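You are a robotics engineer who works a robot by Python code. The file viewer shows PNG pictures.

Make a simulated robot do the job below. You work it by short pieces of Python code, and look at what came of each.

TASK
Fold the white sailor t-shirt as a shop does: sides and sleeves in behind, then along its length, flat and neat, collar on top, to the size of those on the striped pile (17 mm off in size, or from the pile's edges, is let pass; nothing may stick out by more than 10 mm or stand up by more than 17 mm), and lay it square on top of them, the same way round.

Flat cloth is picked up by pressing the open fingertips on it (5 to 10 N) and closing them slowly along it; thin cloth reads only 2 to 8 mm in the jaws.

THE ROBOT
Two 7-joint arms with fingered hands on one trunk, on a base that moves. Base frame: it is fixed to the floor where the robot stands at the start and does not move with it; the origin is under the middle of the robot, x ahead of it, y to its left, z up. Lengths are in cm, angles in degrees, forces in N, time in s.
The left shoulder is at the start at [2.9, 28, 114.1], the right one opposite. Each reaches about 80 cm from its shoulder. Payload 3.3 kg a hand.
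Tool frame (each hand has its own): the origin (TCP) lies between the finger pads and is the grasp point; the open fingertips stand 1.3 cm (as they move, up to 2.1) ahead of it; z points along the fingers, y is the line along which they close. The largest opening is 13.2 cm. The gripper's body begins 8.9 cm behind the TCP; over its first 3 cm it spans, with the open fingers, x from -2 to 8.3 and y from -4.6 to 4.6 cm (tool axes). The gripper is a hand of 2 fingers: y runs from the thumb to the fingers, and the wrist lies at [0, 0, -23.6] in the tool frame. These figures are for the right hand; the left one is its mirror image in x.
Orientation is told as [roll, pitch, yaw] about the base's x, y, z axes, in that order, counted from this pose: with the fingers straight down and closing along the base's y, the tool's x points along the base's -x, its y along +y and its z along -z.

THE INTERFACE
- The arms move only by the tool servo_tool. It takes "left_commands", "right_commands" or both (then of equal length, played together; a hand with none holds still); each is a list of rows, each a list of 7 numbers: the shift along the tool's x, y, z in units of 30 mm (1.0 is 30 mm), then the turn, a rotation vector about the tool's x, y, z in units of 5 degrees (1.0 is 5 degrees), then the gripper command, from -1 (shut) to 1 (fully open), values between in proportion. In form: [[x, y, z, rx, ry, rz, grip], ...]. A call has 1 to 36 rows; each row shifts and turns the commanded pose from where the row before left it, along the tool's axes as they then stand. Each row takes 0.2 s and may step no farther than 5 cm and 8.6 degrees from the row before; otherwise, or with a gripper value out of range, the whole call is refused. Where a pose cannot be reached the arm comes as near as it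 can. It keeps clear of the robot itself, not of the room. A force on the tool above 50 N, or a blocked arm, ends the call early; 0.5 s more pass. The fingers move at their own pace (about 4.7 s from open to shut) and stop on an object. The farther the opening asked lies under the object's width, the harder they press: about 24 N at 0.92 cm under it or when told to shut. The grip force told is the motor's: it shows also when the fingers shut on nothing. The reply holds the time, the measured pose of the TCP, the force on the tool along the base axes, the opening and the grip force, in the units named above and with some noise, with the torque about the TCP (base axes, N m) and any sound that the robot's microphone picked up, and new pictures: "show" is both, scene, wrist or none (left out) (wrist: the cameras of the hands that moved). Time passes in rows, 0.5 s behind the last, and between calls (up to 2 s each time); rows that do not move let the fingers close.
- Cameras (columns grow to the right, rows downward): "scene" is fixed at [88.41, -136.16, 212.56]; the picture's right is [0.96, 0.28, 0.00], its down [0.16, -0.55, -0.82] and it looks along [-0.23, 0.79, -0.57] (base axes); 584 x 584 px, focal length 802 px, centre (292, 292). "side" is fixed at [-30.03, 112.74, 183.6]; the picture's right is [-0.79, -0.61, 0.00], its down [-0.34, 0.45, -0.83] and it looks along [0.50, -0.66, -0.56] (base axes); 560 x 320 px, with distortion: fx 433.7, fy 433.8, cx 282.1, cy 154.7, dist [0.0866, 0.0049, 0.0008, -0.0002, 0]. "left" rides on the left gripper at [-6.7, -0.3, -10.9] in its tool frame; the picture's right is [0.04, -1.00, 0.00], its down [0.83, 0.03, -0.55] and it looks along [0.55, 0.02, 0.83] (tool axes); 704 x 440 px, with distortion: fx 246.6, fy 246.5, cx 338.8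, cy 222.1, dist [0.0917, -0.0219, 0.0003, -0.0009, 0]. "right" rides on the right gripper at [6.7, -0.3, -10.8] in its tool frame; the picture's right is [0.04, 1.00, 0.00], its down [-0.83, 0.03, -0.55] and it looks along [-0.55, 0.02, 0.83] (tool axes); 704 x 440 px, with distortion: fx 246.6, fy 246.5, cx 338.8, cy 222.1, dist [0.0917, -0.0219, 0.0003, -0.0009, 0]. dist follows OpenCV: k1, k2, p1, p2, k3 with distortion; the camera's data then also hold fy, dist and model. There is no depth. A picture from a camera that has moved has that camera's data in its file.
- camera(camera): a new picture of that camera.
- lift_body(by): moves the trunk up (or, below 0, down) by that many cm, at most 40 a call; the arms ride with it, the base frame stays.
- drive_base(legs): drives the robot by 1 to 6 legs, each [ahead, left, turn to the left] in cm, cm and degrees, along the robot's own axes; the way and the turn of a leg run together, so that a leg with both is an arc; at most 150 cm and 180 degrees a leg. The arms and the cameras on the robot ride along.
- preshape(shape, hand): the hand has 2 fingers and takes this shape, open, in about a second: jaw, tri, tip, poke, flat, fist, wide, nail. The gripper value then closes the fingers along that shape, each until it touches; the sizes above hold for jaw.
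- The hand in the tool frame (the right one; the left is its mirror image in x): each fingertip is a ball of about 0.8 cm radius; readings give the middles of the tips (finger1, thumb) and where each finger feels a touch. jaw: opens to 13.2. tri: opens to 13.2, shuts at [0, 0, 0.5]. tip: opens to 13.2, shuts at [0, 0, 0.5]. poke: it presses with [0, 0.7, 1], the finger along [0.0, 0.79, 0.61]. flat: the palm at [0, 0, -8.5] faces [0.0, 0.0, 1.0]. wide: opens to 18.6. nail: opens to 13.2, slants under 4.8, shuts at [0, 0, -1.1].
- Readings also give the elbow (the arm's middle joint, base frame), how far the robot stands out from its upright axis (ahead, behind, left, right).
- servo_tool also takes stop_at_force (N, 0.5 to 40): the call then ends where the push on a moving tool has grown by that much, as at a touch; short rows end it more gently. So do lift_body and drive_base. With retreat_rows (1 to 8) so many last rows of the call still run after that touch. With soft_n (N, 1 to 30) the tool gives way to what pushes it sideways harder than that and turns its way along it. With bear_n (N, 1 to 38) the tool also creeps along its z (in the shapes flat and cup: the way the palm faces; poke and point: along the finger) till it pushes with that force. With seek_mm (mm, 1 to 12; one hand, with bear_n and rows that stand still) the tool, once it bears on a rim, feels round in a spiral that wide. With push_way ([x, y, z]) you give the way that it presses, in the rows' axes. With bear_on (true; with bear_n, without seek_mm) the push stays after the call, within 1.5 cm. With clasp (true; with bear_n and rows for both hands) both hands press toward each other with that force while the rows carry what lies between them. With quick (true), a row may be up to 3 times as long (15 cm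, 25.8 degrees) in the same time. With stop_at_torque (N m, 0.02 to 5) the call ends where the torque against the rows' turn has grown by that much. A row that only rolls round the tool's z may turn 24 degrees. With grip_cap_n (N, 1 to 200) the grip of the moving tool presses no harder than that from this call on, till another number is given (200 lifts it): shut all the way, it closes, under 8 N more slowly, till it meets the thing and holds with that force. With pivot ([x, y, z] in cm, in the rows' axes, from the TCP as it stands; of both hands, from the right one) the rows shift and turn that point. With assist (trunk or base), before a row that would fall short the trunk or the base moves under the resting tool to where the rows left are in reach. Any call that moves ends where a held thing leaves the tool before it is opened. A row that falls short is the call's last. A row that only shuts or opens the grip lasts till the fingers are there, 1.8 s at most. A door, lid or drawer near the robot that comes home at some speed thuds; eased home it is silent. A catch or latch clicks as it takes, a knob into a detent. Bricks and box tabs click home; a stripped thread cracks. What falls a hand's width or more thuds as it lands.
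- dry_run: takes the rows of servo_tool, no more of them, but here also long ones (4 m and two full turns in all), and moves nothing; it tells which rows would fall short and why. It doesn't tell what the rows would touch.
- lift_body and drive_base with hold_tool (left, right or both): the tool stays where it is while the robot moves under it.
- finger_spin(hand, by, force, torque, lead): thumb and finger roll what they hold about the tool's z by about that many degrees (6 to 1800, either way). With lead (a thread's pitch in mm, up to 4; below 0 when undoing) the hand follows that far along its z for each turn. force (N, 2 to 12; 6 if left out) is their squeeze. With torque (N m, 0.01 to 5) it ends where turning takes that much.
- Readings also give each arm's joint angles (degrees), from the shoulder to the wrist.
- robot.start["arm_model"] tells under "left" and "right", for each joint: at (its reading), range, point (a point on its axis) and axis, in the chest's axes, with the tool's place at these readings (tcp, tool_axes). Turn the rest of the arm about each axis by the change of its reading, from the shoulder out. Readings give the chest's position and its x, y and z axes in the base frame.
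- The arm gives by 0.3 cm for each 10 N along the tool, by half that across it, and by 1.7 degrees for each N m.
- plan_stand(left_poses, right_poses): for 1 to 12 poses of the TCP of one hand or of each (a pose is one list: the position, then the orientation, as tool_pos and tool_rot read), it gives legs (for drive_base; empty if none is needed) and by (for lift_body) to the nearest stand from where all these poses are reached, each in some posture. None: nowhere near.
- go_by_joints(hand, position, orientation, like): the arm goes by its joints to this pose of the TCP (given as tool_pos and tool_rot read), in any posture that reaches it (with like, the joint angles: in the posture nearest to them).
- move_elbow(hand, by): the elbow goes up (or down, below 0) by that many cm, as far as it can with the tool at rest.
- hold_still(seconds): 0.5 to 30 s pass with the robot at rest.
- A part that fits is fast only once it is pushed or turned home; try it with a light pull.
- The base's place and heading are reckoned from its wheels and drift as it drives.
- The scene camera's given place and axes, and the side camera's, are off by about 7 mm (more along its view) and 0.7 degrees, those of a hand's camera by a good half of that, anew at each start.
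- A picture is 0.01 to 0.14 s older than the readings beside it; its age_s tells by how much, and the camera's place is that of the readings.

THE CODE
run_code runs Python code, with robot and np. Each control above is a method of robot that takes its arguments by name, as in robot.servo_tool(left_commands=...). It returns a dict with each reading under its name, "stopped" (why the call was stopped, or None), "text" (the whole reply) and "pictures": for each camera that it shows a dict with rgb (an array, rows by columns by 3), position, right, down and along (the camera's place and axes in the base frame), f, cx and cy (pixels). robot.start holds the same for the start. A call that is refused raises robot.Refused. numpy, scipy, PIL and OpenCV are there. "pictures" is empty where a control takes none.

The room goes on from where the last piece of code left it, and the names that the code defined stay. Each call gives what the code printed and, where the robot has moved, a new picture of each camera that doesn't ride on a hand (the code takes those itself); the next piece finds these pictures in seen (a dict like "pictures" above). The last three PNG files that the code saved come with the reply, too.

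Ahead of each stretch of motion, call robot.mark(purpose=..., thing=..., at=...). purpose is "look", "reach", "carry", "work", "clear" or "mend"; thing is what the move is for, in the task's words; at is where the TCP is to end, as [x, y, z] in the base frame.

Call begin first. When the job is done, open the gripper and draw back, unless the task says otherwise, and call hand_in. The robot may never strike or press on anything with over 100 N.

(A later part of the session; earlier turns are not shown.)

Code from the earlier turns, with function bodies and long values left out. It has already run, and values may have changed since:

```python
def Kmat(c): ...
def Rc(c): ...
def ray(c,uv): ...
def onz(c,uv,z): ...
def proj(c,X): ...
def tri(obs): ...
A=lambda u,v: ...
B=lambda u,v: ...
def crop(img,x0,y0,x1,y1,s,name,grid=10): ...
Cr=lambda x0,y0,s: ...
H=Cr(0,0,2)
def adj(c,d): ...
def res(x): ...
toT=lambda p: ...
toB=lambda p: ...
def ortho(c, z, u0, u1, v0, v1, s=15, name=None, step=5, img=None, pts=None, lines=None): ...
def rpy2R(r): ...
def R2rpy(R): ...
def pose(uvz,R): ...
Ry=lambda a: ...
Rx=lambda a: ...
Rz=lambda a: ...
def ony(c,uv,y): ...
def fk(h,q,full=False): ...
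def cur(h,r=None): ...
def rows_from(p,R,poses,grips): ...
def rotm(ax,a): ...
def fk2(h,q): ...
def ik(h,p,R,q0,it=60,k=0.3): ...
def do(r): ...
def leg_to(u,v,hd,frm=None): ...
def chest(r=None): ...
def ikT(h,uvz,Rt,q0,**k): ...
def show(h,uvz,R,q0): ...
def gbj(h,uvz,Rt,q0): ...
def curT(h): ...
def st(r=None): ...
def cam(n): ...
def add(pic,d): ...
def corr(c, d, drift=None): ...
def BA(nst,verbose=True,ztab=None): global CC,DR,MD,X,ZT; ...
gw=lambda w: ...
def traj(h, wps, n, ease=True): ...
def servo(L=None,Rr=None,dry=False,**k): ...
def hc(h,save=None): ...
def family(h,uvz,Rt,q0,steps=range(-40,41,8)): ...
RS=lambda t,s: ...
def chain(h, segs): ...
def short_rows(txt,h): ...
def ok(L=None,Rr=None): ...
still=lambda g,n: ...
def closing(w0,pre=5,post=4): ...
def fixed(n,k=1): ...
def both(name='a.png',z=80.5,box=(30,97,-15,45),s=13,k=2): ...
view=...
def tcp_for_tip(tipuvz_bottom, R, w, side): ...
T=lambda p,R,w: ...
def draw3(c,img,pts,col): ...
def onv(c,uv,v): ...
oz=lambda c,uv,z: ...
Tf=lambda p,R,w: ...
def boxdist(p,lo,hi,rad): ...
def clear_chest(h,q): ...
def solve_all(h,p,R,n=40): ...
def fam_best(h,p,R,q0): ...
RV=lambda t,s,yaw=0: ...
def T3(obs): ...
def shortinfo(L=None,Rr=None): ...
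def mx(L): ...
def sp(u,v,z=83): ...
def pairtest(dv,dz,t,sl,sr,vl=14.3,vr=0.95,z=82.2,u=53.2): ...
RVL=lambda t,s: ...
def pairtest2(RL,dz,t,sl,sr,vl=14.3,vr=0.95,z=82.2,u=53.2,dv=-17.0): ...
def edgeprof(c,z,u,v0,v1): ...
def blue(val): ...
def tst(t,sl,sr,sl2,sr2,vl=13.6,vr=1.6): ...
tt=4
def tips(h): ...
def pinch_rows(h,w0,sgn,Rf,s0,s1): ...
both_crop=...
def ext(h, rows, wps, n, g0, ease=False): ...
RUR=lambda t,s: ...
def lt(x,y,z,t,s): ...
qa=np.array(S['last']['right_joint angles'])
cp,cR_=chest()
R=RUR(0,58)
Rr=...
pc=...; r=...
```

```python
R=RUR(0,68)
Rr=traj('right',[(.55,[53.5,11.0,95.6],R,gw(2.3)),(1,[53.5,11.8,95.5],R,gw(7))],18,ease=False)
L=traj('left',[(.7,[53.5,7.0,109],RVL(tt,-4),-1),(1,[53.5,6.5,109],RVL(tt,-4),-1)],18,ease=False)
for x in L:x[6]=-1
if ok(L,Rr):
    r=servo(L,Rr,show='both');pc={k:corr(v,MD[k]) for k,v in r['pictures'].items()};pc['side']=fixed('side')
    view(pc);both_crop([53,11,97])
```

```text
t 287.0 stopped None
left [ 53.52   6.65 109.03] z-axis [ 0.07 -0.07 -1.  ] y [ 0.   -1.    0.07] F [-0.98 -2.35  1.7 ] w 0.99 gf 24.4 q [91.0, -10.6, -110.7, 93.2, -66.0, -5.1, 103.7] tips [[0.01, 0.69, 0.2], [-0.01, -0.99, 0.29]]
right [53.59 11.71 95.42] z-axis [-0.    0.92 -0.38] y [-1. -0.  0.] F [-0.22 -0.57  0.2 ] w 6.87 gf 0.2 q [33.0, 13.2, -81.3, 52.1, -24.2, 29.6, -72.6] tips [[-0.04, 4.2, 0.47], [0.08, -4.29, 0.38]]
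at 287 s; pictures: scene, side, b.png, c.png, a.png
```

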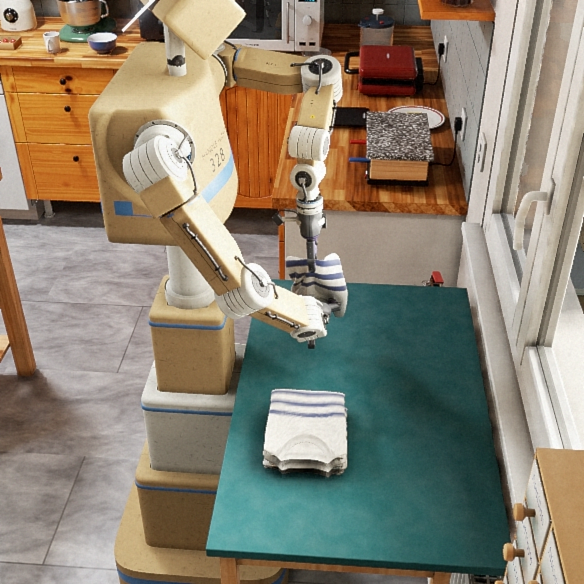

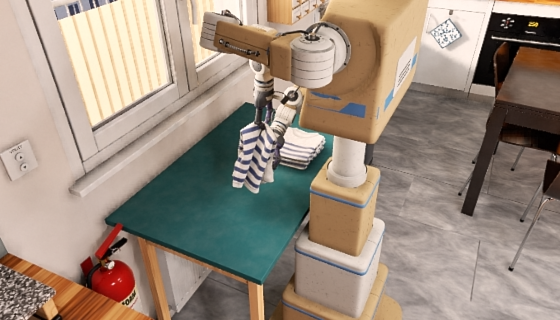

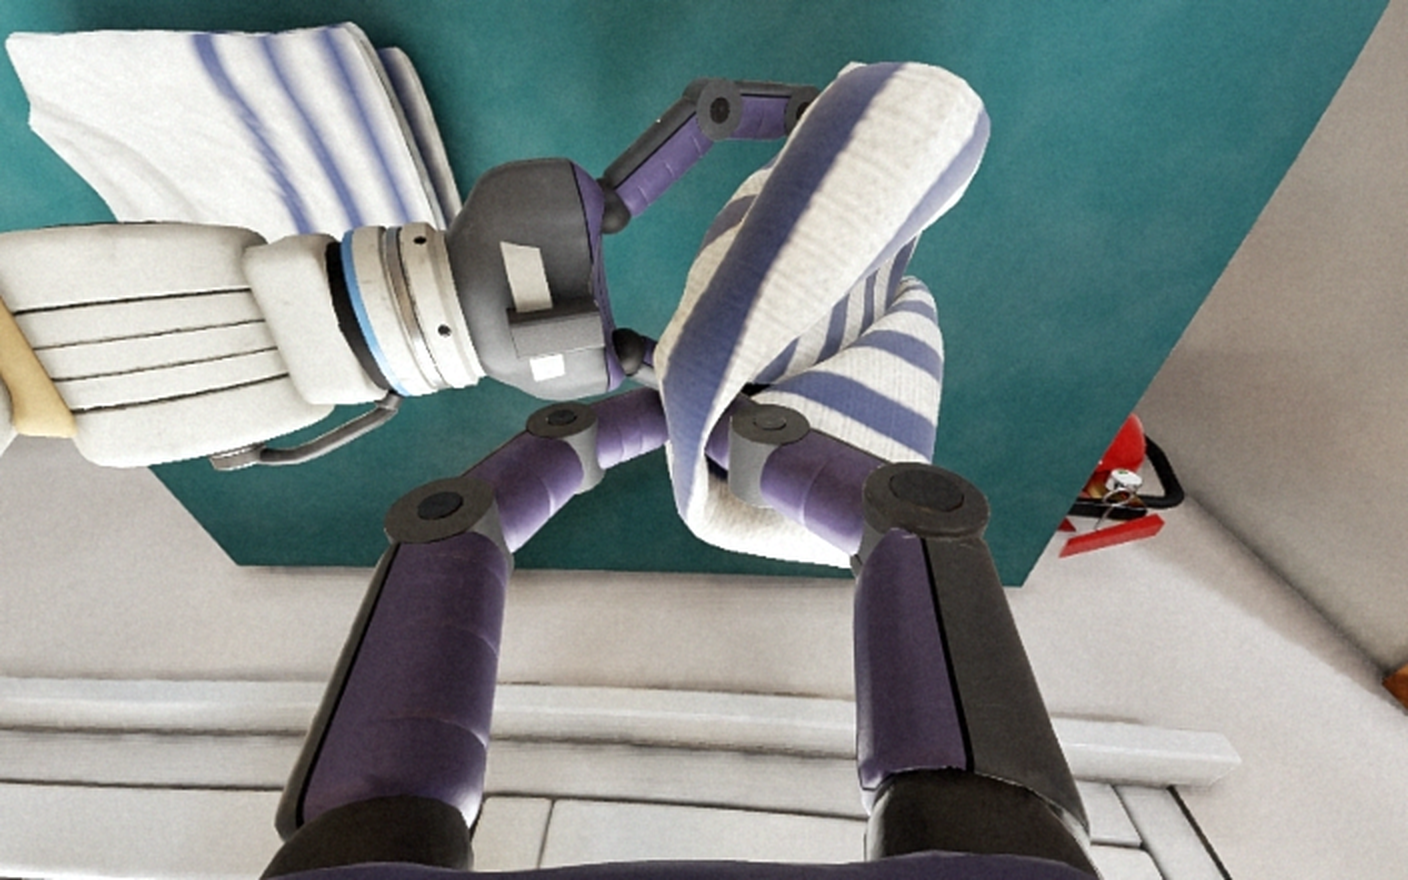

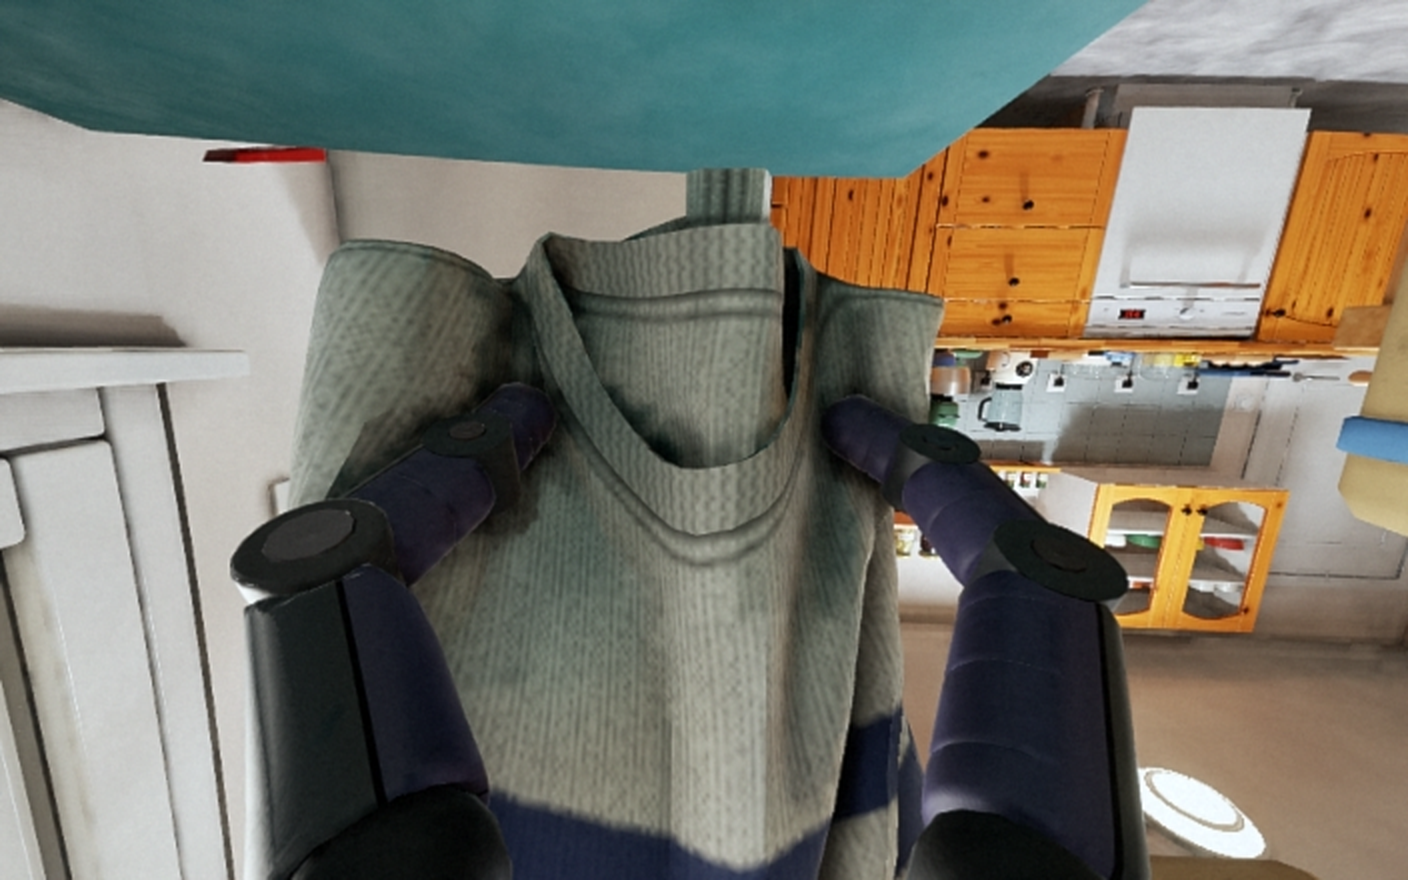

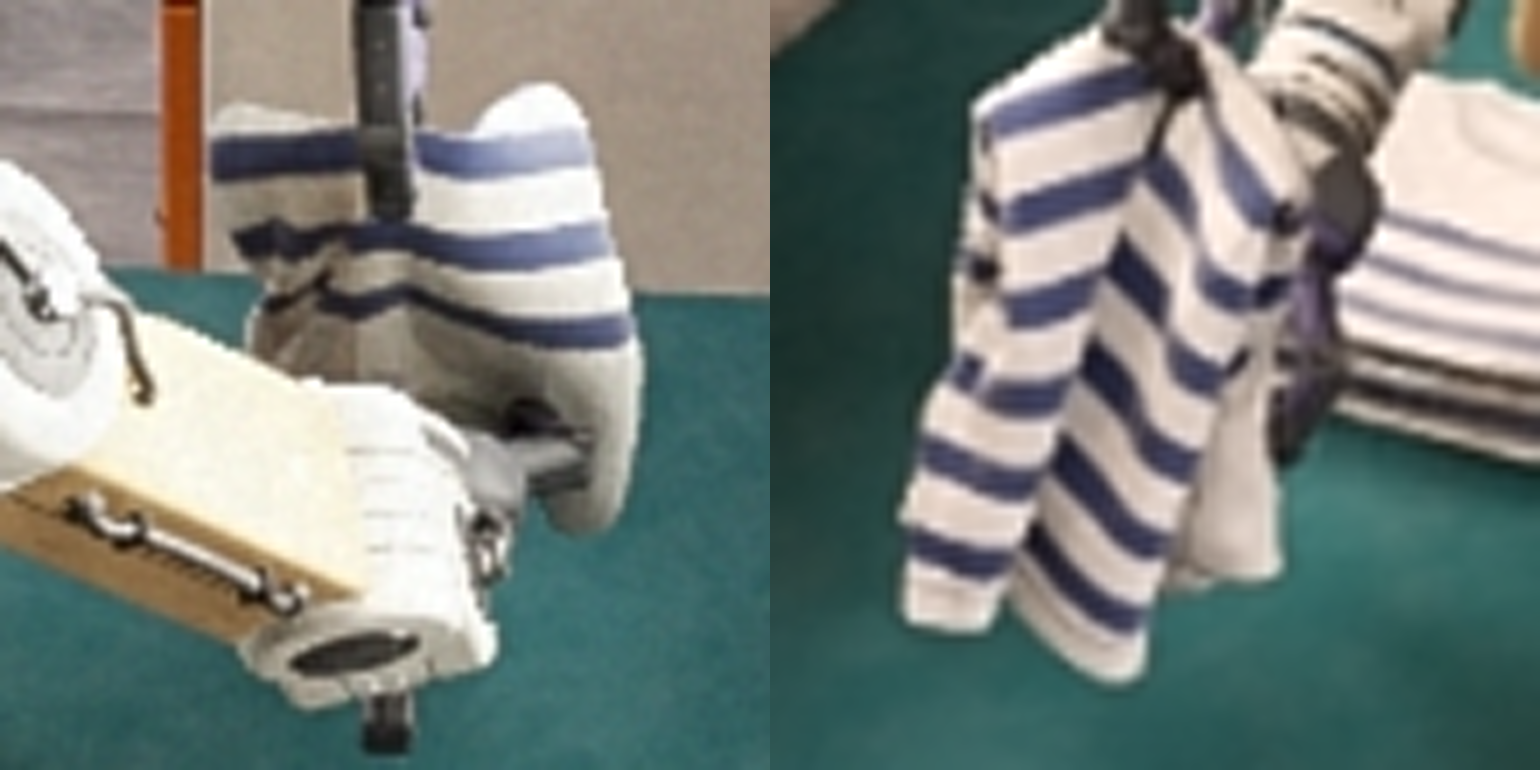

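```python
b=proj(pc['side'],toB([53,11,97]))[0].astype(int)
sp_=lambda X,Y:(b[0]-42+(X-770)/9.167-.45,b[1]-42+Y/9.167-.45)
cR=pc['right'];sd=pc['side']
for nm,px in dict(far=(955,630),near=(1115,683),spine=(1010,590),near_sh=(1275,575)).items():
    print(nm,[np.round(oz(sd,sp_(*px),z),1) for z in(88,90,92,94)])
print('bit near',T3([(sd,sp_(1115,683)),(cR,H(735,169))]),'bit far',T3([(sd,sp_(955,630)),(cR,H(735,169))]))
print('near shoulder',T3([(sd,sp_(1275,575)),(cR,H(940,297))]))
print('left cam hem',T3([(sd,sp_(955,630)),(pc['left'],H(915,280))]))
print(toT(cR['position']))
for nm,px in dict(collarback=(690,226),farsh=(345,240),bit=(735,169),bit2=(660,222)).items():
    d=ray(cR,H(*px))[0];p=np.array(cR['position']);dT=toT(p+d)-toT(p);pT=toT(p)
    print(nm,[np.round(pT+dT*(v-pT[1])/dT[1],1) for v in(12,14,16,18)])
```

```text
far [array([59.1, 16.8, 88. ]), array([57.7, 18.9, 90. ]), array([56.3, 21. , 92. ]), array([54.9, 23. , 94. ])]
near [array([52.1, 16.9, 88. ]), array([50.8, 19. , 90. ]), array([49.6, 21.1, 92. ]), array([48.3, 23.2, 94. ])]
spine [array([58.4, 13.8, 88. ]), array([57.1, 15.9, 90. ]), array([55.7, 18.1, 92. ]), array([54.3, 20.2, 94. ])]
near_sh [array([49.6,  8.5, 88. ]), array([48.4, 10.8, 90. ]), array([47.2, 13. , 92. ]), array([46.1, 15.3, 94. ])]
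bit near (array([52.16, 16.75, 87.84]), [0.0, 0.0]) bit far (array([54.88, 18.19, 88.81]), [3.13, 3.13])
near shoulder (array([47.17, 12.9 , 91.94]), [0.11, 0.11])
left cam hem (array([57.19, 19.07, 90.12]), [0.36, 0.36])
[54.16 -0.73 93.4 ]
collarback [array([53.7, 12. , 90.6]), array([53.6, 14. , 90.1]), array([53.6, 16. , 89.7]), array([53.5, 18. , 89.3])]
farsh [array([61.6, 12. , 91.4]), array([62.8, 14. , 91. ]), array([64. , 16. , 90.7]), array([65.1, 18. , 90.4])]
bit [array([52.7, 12. , 89.4]), array([52.5, 14. , 88.7]), array([52.2, 16. , 88.1]), array([52. , 18. , 87.4])]
bit2 [array([54.4, 12. , 90.5]), array([54.5, 14. , 90.1]), array([54.5, 16. , 89.6]), array([54.5, 18. , 89.2])]
at 287 s; pictures: none, as the robot has not moved
```

```python
L=traj('left',[(1,[53.8,11.0,109],RVL(tt,-3),-1)],8)
for x in L:x[6]=-1
if ok(L):
    robot.mark(purpose='mend',thing='hanging white sailor t-shirt, closed up about its middle',at=list(map(float,toB([53.8,11,104]))))
    r=servo(L)
    r=do(robot.lift_body(by=-5));st(r)
    pc={'scene':fixed('scene'),'side':fixed('side',3),'left':hc('left'),'right':hc('right')}
    view(pc);both_crop([53,13,91])
```

```text
t 289.2 stopped None
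left [ 53.83  11.04 108.95] z-axis [ 0.07 -0.06 -1.  ] y [-0.01 -1.    0.06] F [-1.31 -2.49  1.9 ] w 0.99 gf 23.7 q [91.5, -3.4, -111.4, 101.2, -66.5, -7.7, 103.4] tips [[0.01, 0.69, 0.2], [-0.01, -0.99, 0.29]]
right [53.52 11.77 95.45] z-axis [-0.    0.92 -0.38] y [-1. -0.  0.] F [-0.24 -0.16  0.3 ] w 6.9 gf 0.1 q [32.9, 13.3, -81.2, 52.4, -24.2, 29.3, -72.6] tips [[0.01, 4.31, 0.52], [0.08, -4.29, 0.38]]
t 290.5 stopped None
left [ 53.8   11.02 104.04] z-axis [ 0.07 -0.05 -1.  ] y [-0.01 -1.    0.05] F [-1.37 -2.28  2.  ] w 0.99 gf 24.2 q [78.7, -0.4, -95.1, 97.9, -84.1, -16.7, 97.6] tips [[0.01, 0.69, 0.2], [-0.01, -0.99, 0.29]]
right [53.56 11.79 90.49] z-axis [-0.    0.92 -0.38] y [-1. -0.  0.] F [ 0.25 -0.25  0.  ] w 6.9 gf 0.1 q [33.7, 13.7, -83.6, 53.1, -21.7, 29.6, -70.3] tips [[0.01, 4.31, 0.52], [0.08, -4.29, 0.38]]
at 291 s; pictures: scene, side, b.png, c.png, a.png
```

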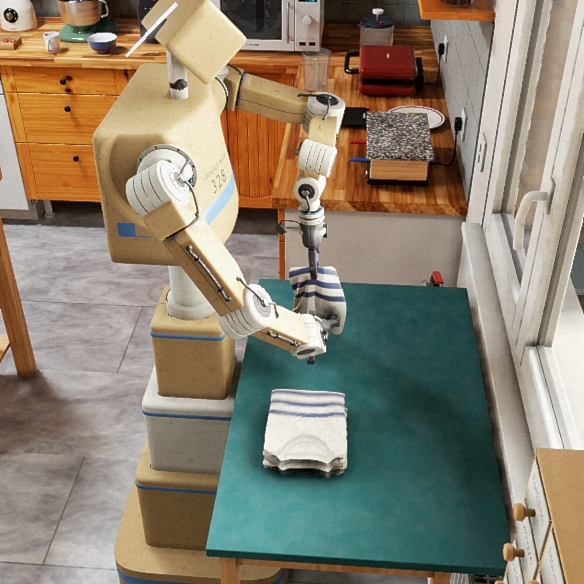

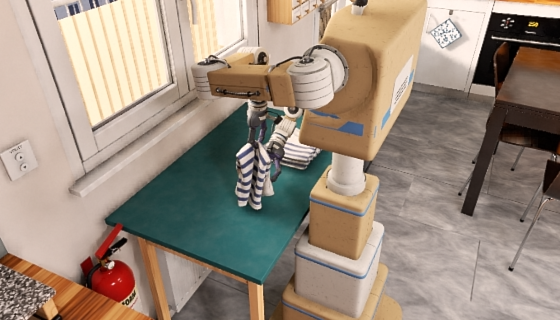

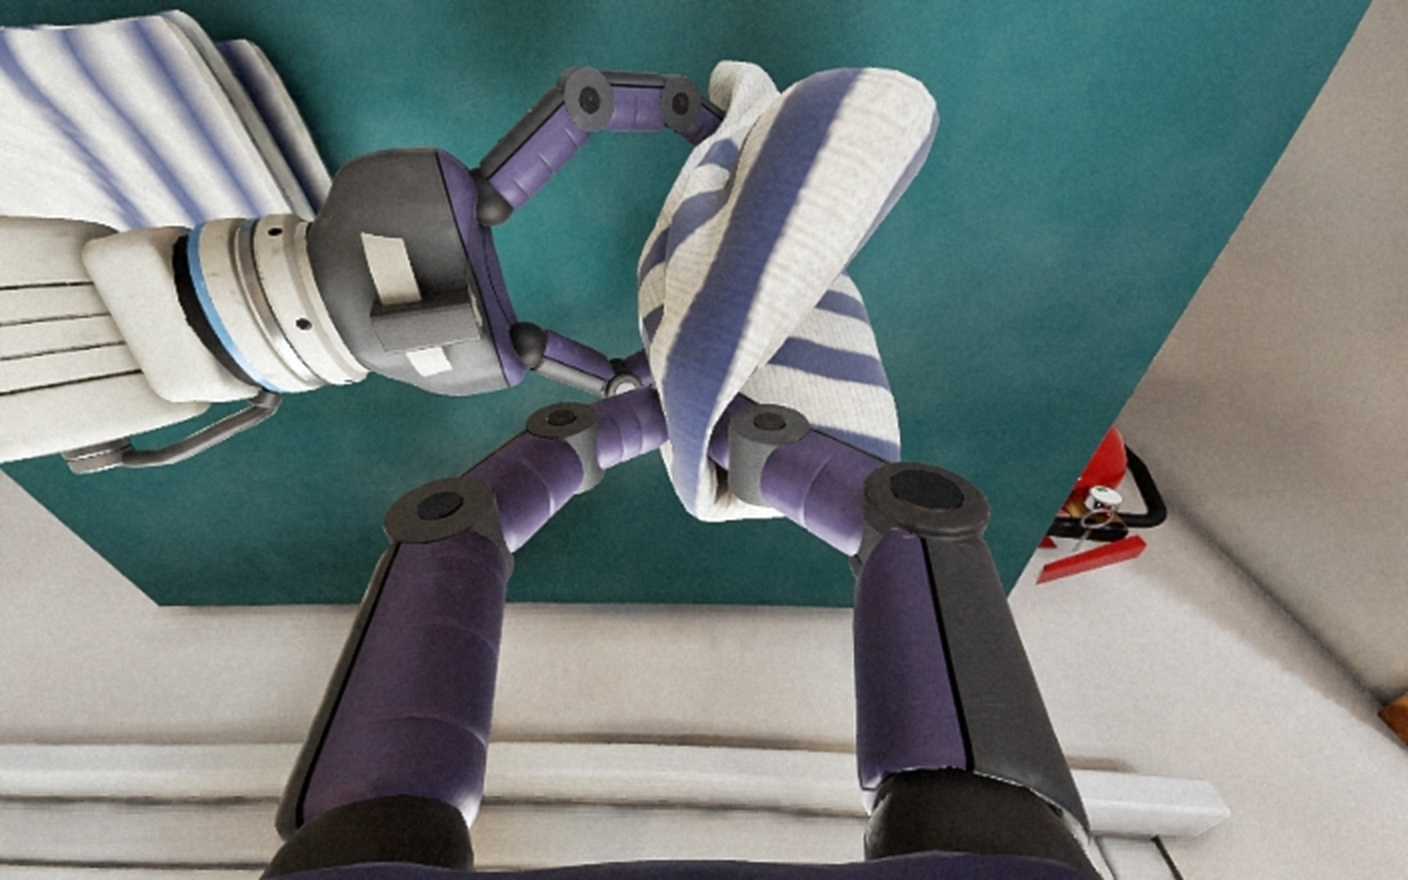

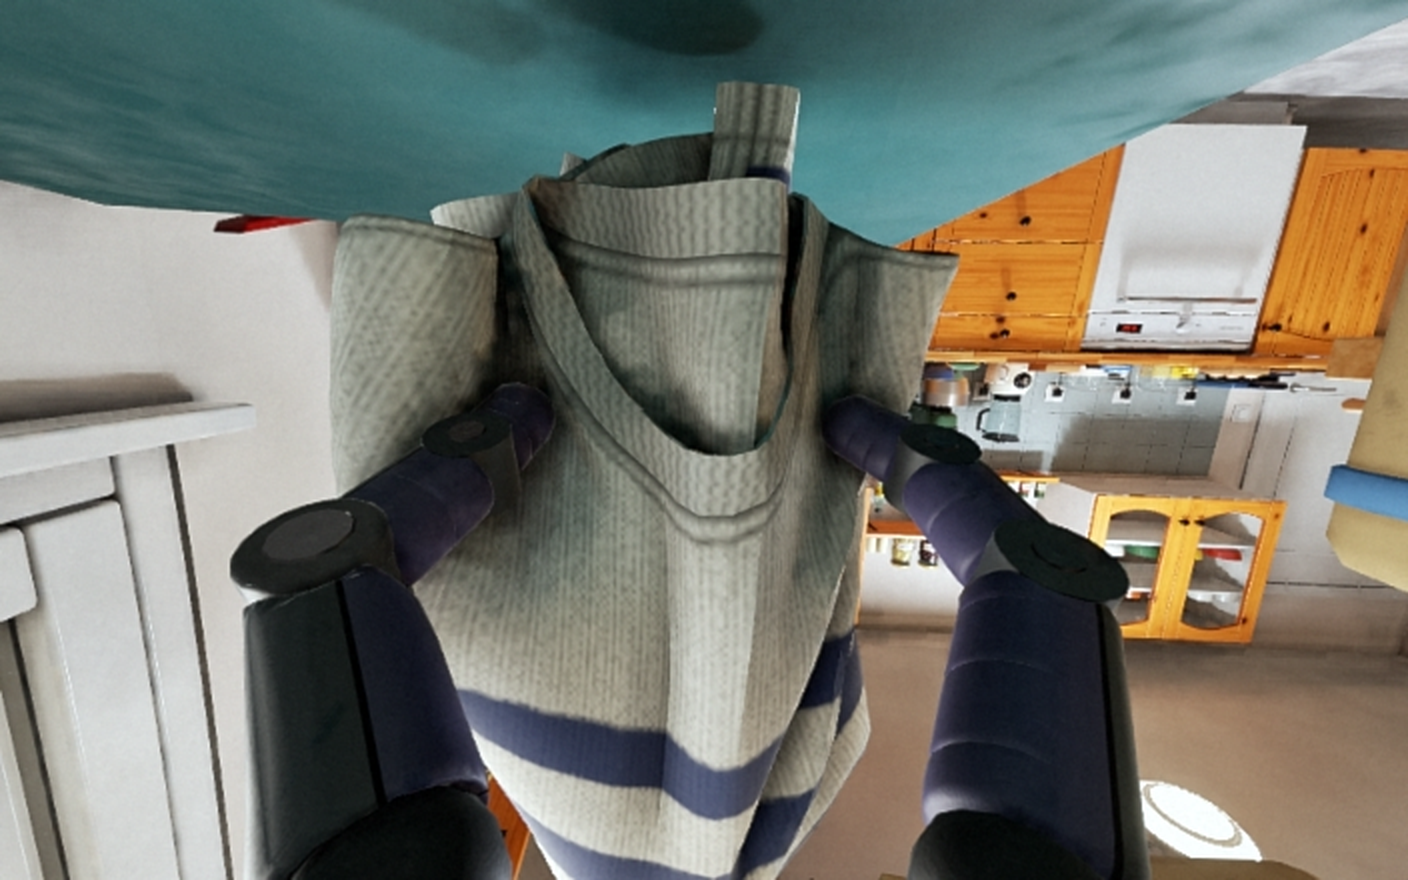

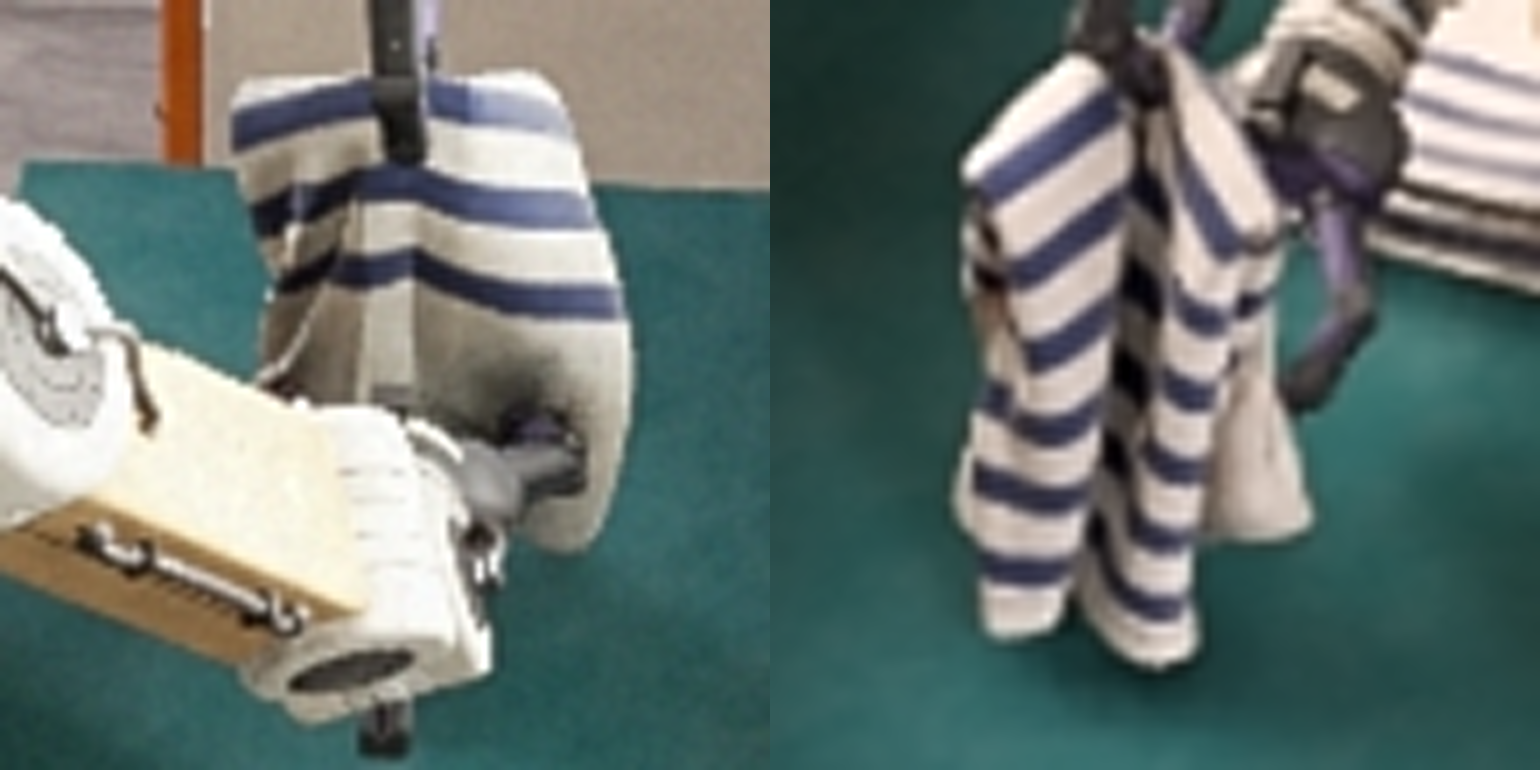

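```python
L=traj('left',[(.25,[53.6,13.3,102],RVL(tt,-4),-1),(.62,[52.2,17.5,99.5],RVL(tt,-6),-1),(1,[52.0,22.5,96.8],RVL(tt,-8),-1)],16,ease=False)
for x in L:x[6]=-1
Rr=traj('right',[(.4,[53.5,11.8,88.8],RUR(0,66),gw(7)),(1,[53.3,7,89.5],RUR(0,62),gw(7))],16,ease=False)
if ok(L,Rr):
    r=servo(L,Rr,show='both');pc={k:corr(v,MD[k]) for k,v in r['pictures'].items()};pc['side']=fixed('side',3)
    view(pc);both_crop([53,17,87])
```

```text
t 295.2 stopped None
left [51.97 22.44 96.69] z-axis [ 0.07 -0.14 -0.99] y [ 0.   -0.99  0.14] F [-1.12 -2.53  2.3 ] w 0.99 gf 24.0 q [75.0, 25.5, -111.2, 112.8, -59.8, -26.3, 82.0] tips [[0.01, 0.69, 0.2], [-0.01, -0.99, 0.29]]
right [53.3   7.03 89.49] z-axis [ 0.    0.89 -0.46] y [-1.   -0.   -0.01] F [-0.24 -0.16  0.2 ] w 6.9 gf 0.0 q [33.9, 21.8, -83.7, 61.8, -23.4, 24.4, -70.2] tips [[0.01, 4.31, 0.52], [0.01, -4.37, 0.45]]
at 296 s; pictures: scene, side, b.png, c.png, a.png
```

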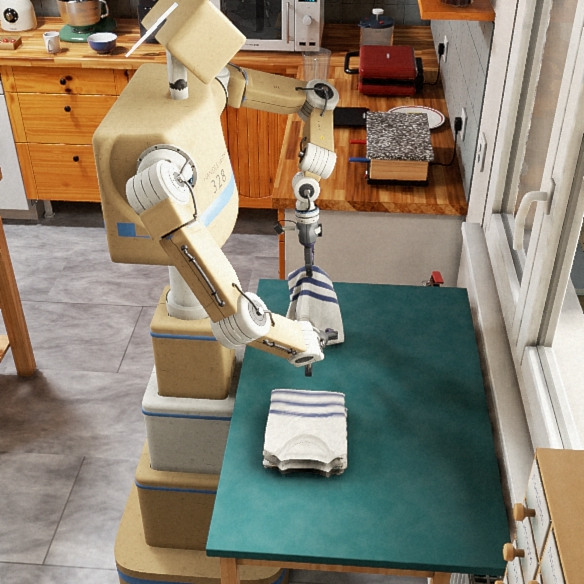

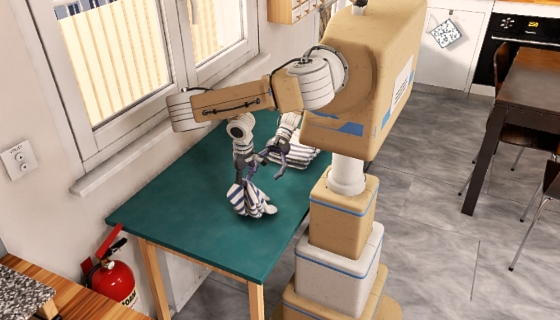

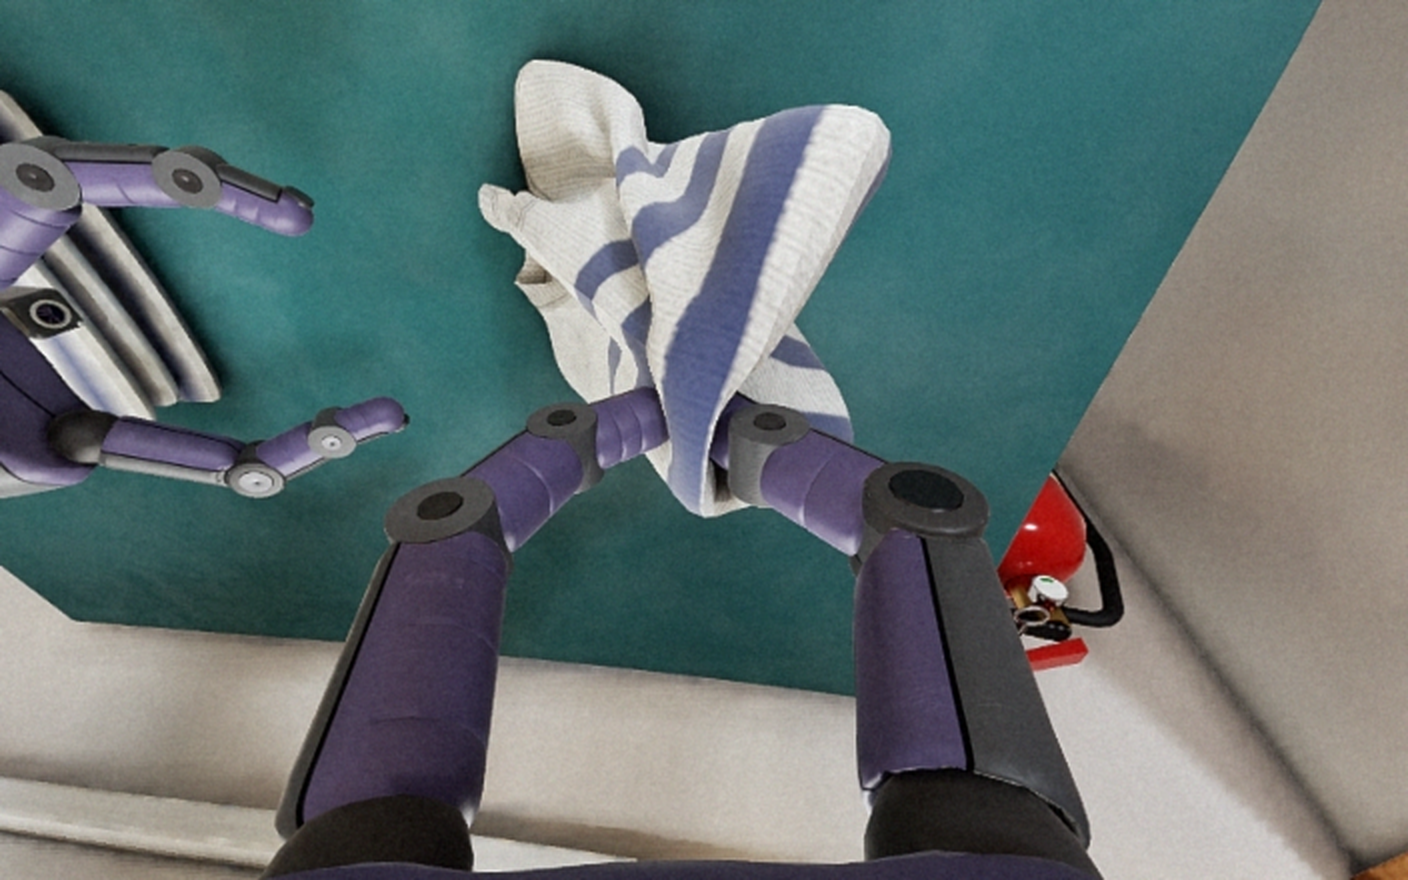

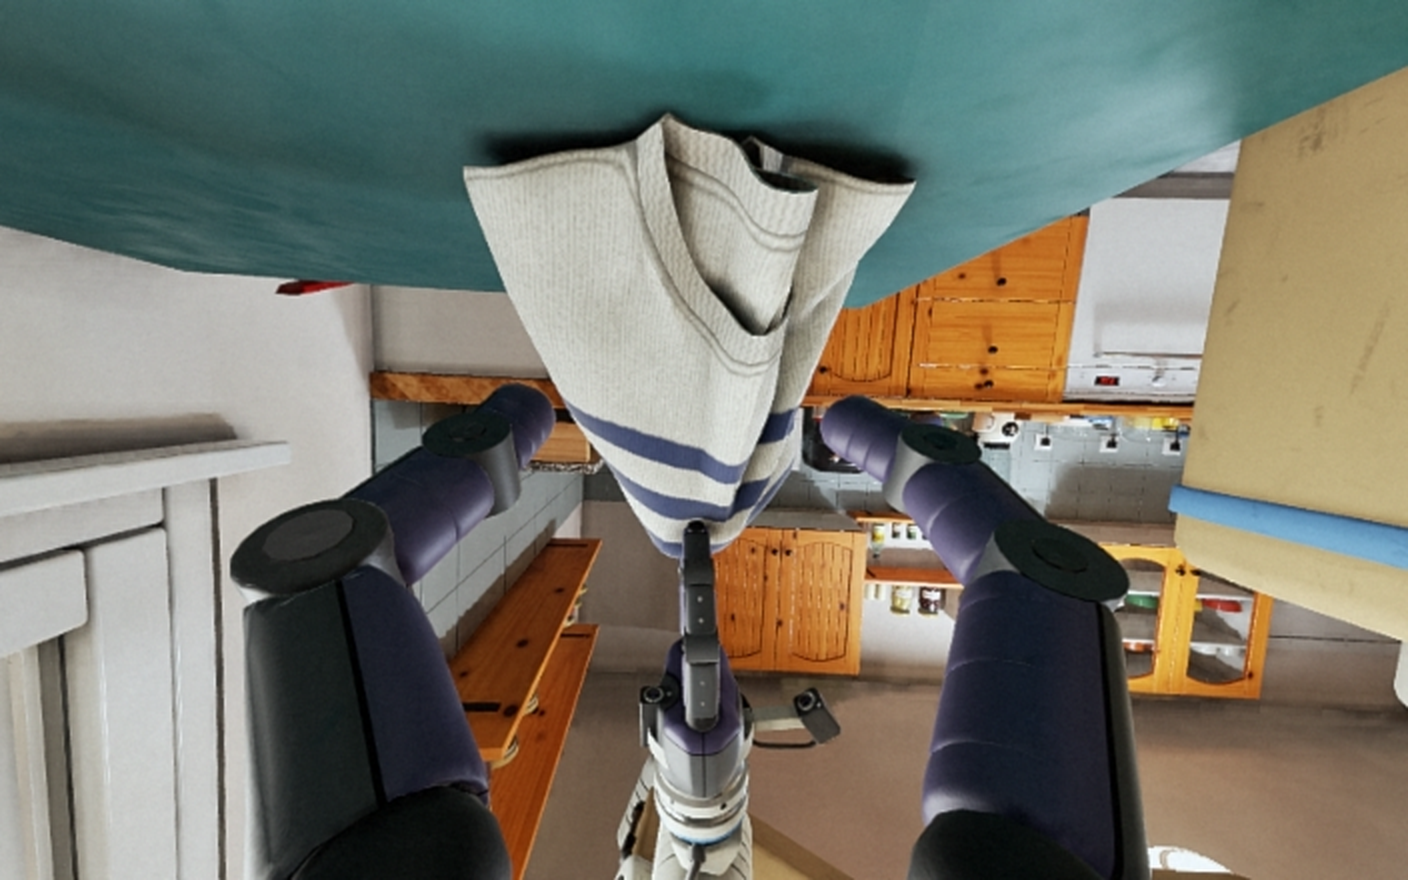

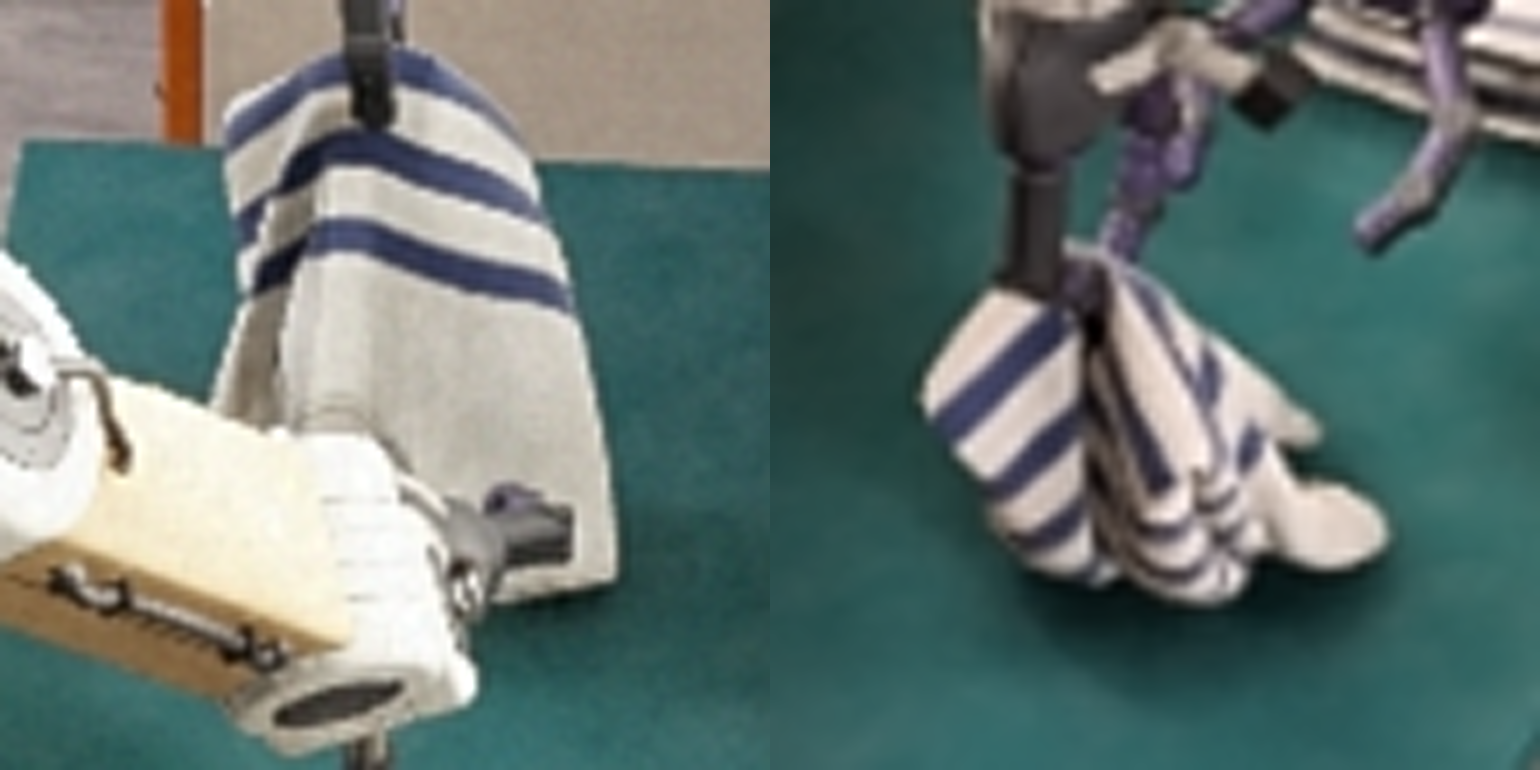

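```python
L=traj('left',[(.3,[52.8,15,102.3],RVL(tt,-6),-1),(.65,[53.2,6,105],RVL(tt,-6),-1),(1,[53.2,0.5,104.5],RVL(tt,-6),-1)],15)
L=ext('left',L,[(.15,[53.2,2.5,102],RVL(tt,-6),-1),(.4,[53.1,8.5,98],RVL(tt,-8),-1),(.65,[53.1,14.5,92],RVL(tt,-10),-1),(.85,[53.1,18,86],RVL(tt,-10),-1),(1,[53.1,19.3,82.4],RVL(tt,-8),-1)],21,-1)
for x in L:x[6]=-1
Rr=traj('right',[(.4,[53.3,0,94.5],RUR(0,55),gw(6)),(1,[53.3,-15,96.5],RUR(0,42),gw(4))],12)
Rr=ext('right',Rr,[(.5,[53.3,-15,96.5],RUR(0,42),gw(4)),(1,[53.3,-7,92.5],RUR(0,35),gw(3))],24,gw(4),ease=True)
print(mx(L),mx(Rr))
if ok(L,Rr):
    robot.mark(purpose='mend',thing='white sailor t-shirt, to be laid flat again',at=list(map(float,toB([53.1,19.3,82.4]))))
    r=servo(L,Rr,show='both');pc={k:corr(v,MD[k]) for k,v in r['pictures'].items()};pc['side']=fixed('side',3)
    view(pc);both_crop([53,12,84])
```

```text
(3.04, 0.9) (3.07, 2.72)
left hand would fall short: row 13, 14, 15 (row 13: the arm would meet the robot's body; short by 0.6 cm and 0.0 degrees; another posture of the arm reaches the last pose; with assist the robot looks for a place from which the rows are in reach)
left fingertips at the last pose, as now bent (base frame): [[48.5, 28.7, 82.4], [48.2, 30.3, 82.0]]
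right fingertips at the last pose, as now bent (base frame): [[49.3, 3.0, 92.2], [57.8, 4.6, 92.2]]
at 296 s; pictures: scene, side
```

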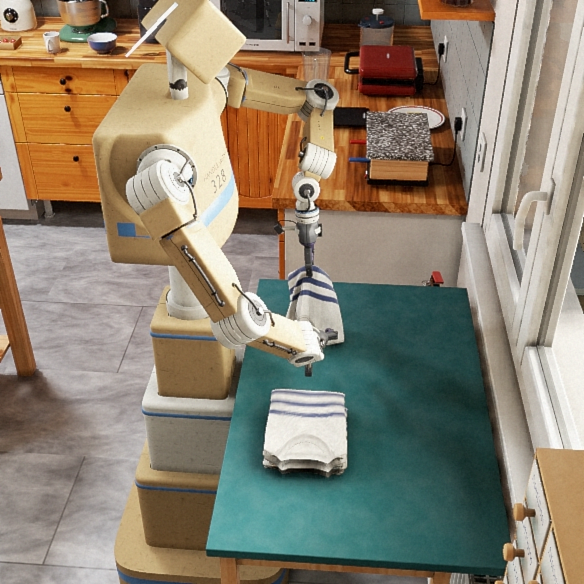

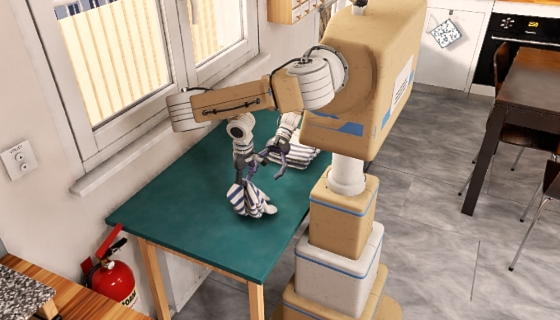

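```python
L=traj('left',[(.3,[52.8,15,102.3],RVL(tt,-8),-1),(.65,[53.2,6,105],RVL(tt,-13),-1),(1,[53.2,0.5,104.5],RVL(tt,-16),-1)],15)
L=ext('left',L,[(.15,[53.2,2.5,102],RVL(tt,-15),-1),(.4,[53.1,8.5,98],RVL(tt,-12),-1),(.65,[53.1,14.5,92],RVL(tt,-10),-1),(.85,[53.1,18,86],RVL(tt,-10),-1),(1,[53.1,19.3,82.4],RVL(tt,-8),-1)],21,-1)
for x in L:x[6]=-1
if ok(L,Rr):
    robot.mark(purpose='mend',thing='white sailor t-shirt, to be laid flat again',at=list(map(float,toB([53.1,19.3,82.4]))))
    r=servo(L,Rr,show='both');pc={k:corr(v,MD[k]) for k,v in r['pictures'].items()};pc['side']=fixed('side',3)
    view(pc);both_crop([53,12,84])
```

```text
t 304.0 stopped None
left [53.21 19.36 82.38] z-axis [ 0.07 -0.13 -0.99] y [ 0.   -0.99  0.14] F [-0.88 -2.88  3.8 ] w 0.99 gf 23.7 q [59.0, 11.4, -121.6, 76.5, -36.9, -21.8, 62.2] tips [[0.01, 0.69, 0.2], [-0.01, -0.99, 0.29]]
right [53.2  -7.09 92.5 ] z-axis [-0.    0.57 -0.82] y [-1.    0.    0.01] F [ 0.1  -0.02  0.5 ] w 3.06 gf 0.0 q [45.4, 43.6, -84.5, 95.1, -41.6, -5.1, -55.5] tips [[-0.04, 2.29, 0.54], [-0.03, -2.37, 0.48]]
at 304 s; pictures: scene, side, b.png, c.png, a.png
```

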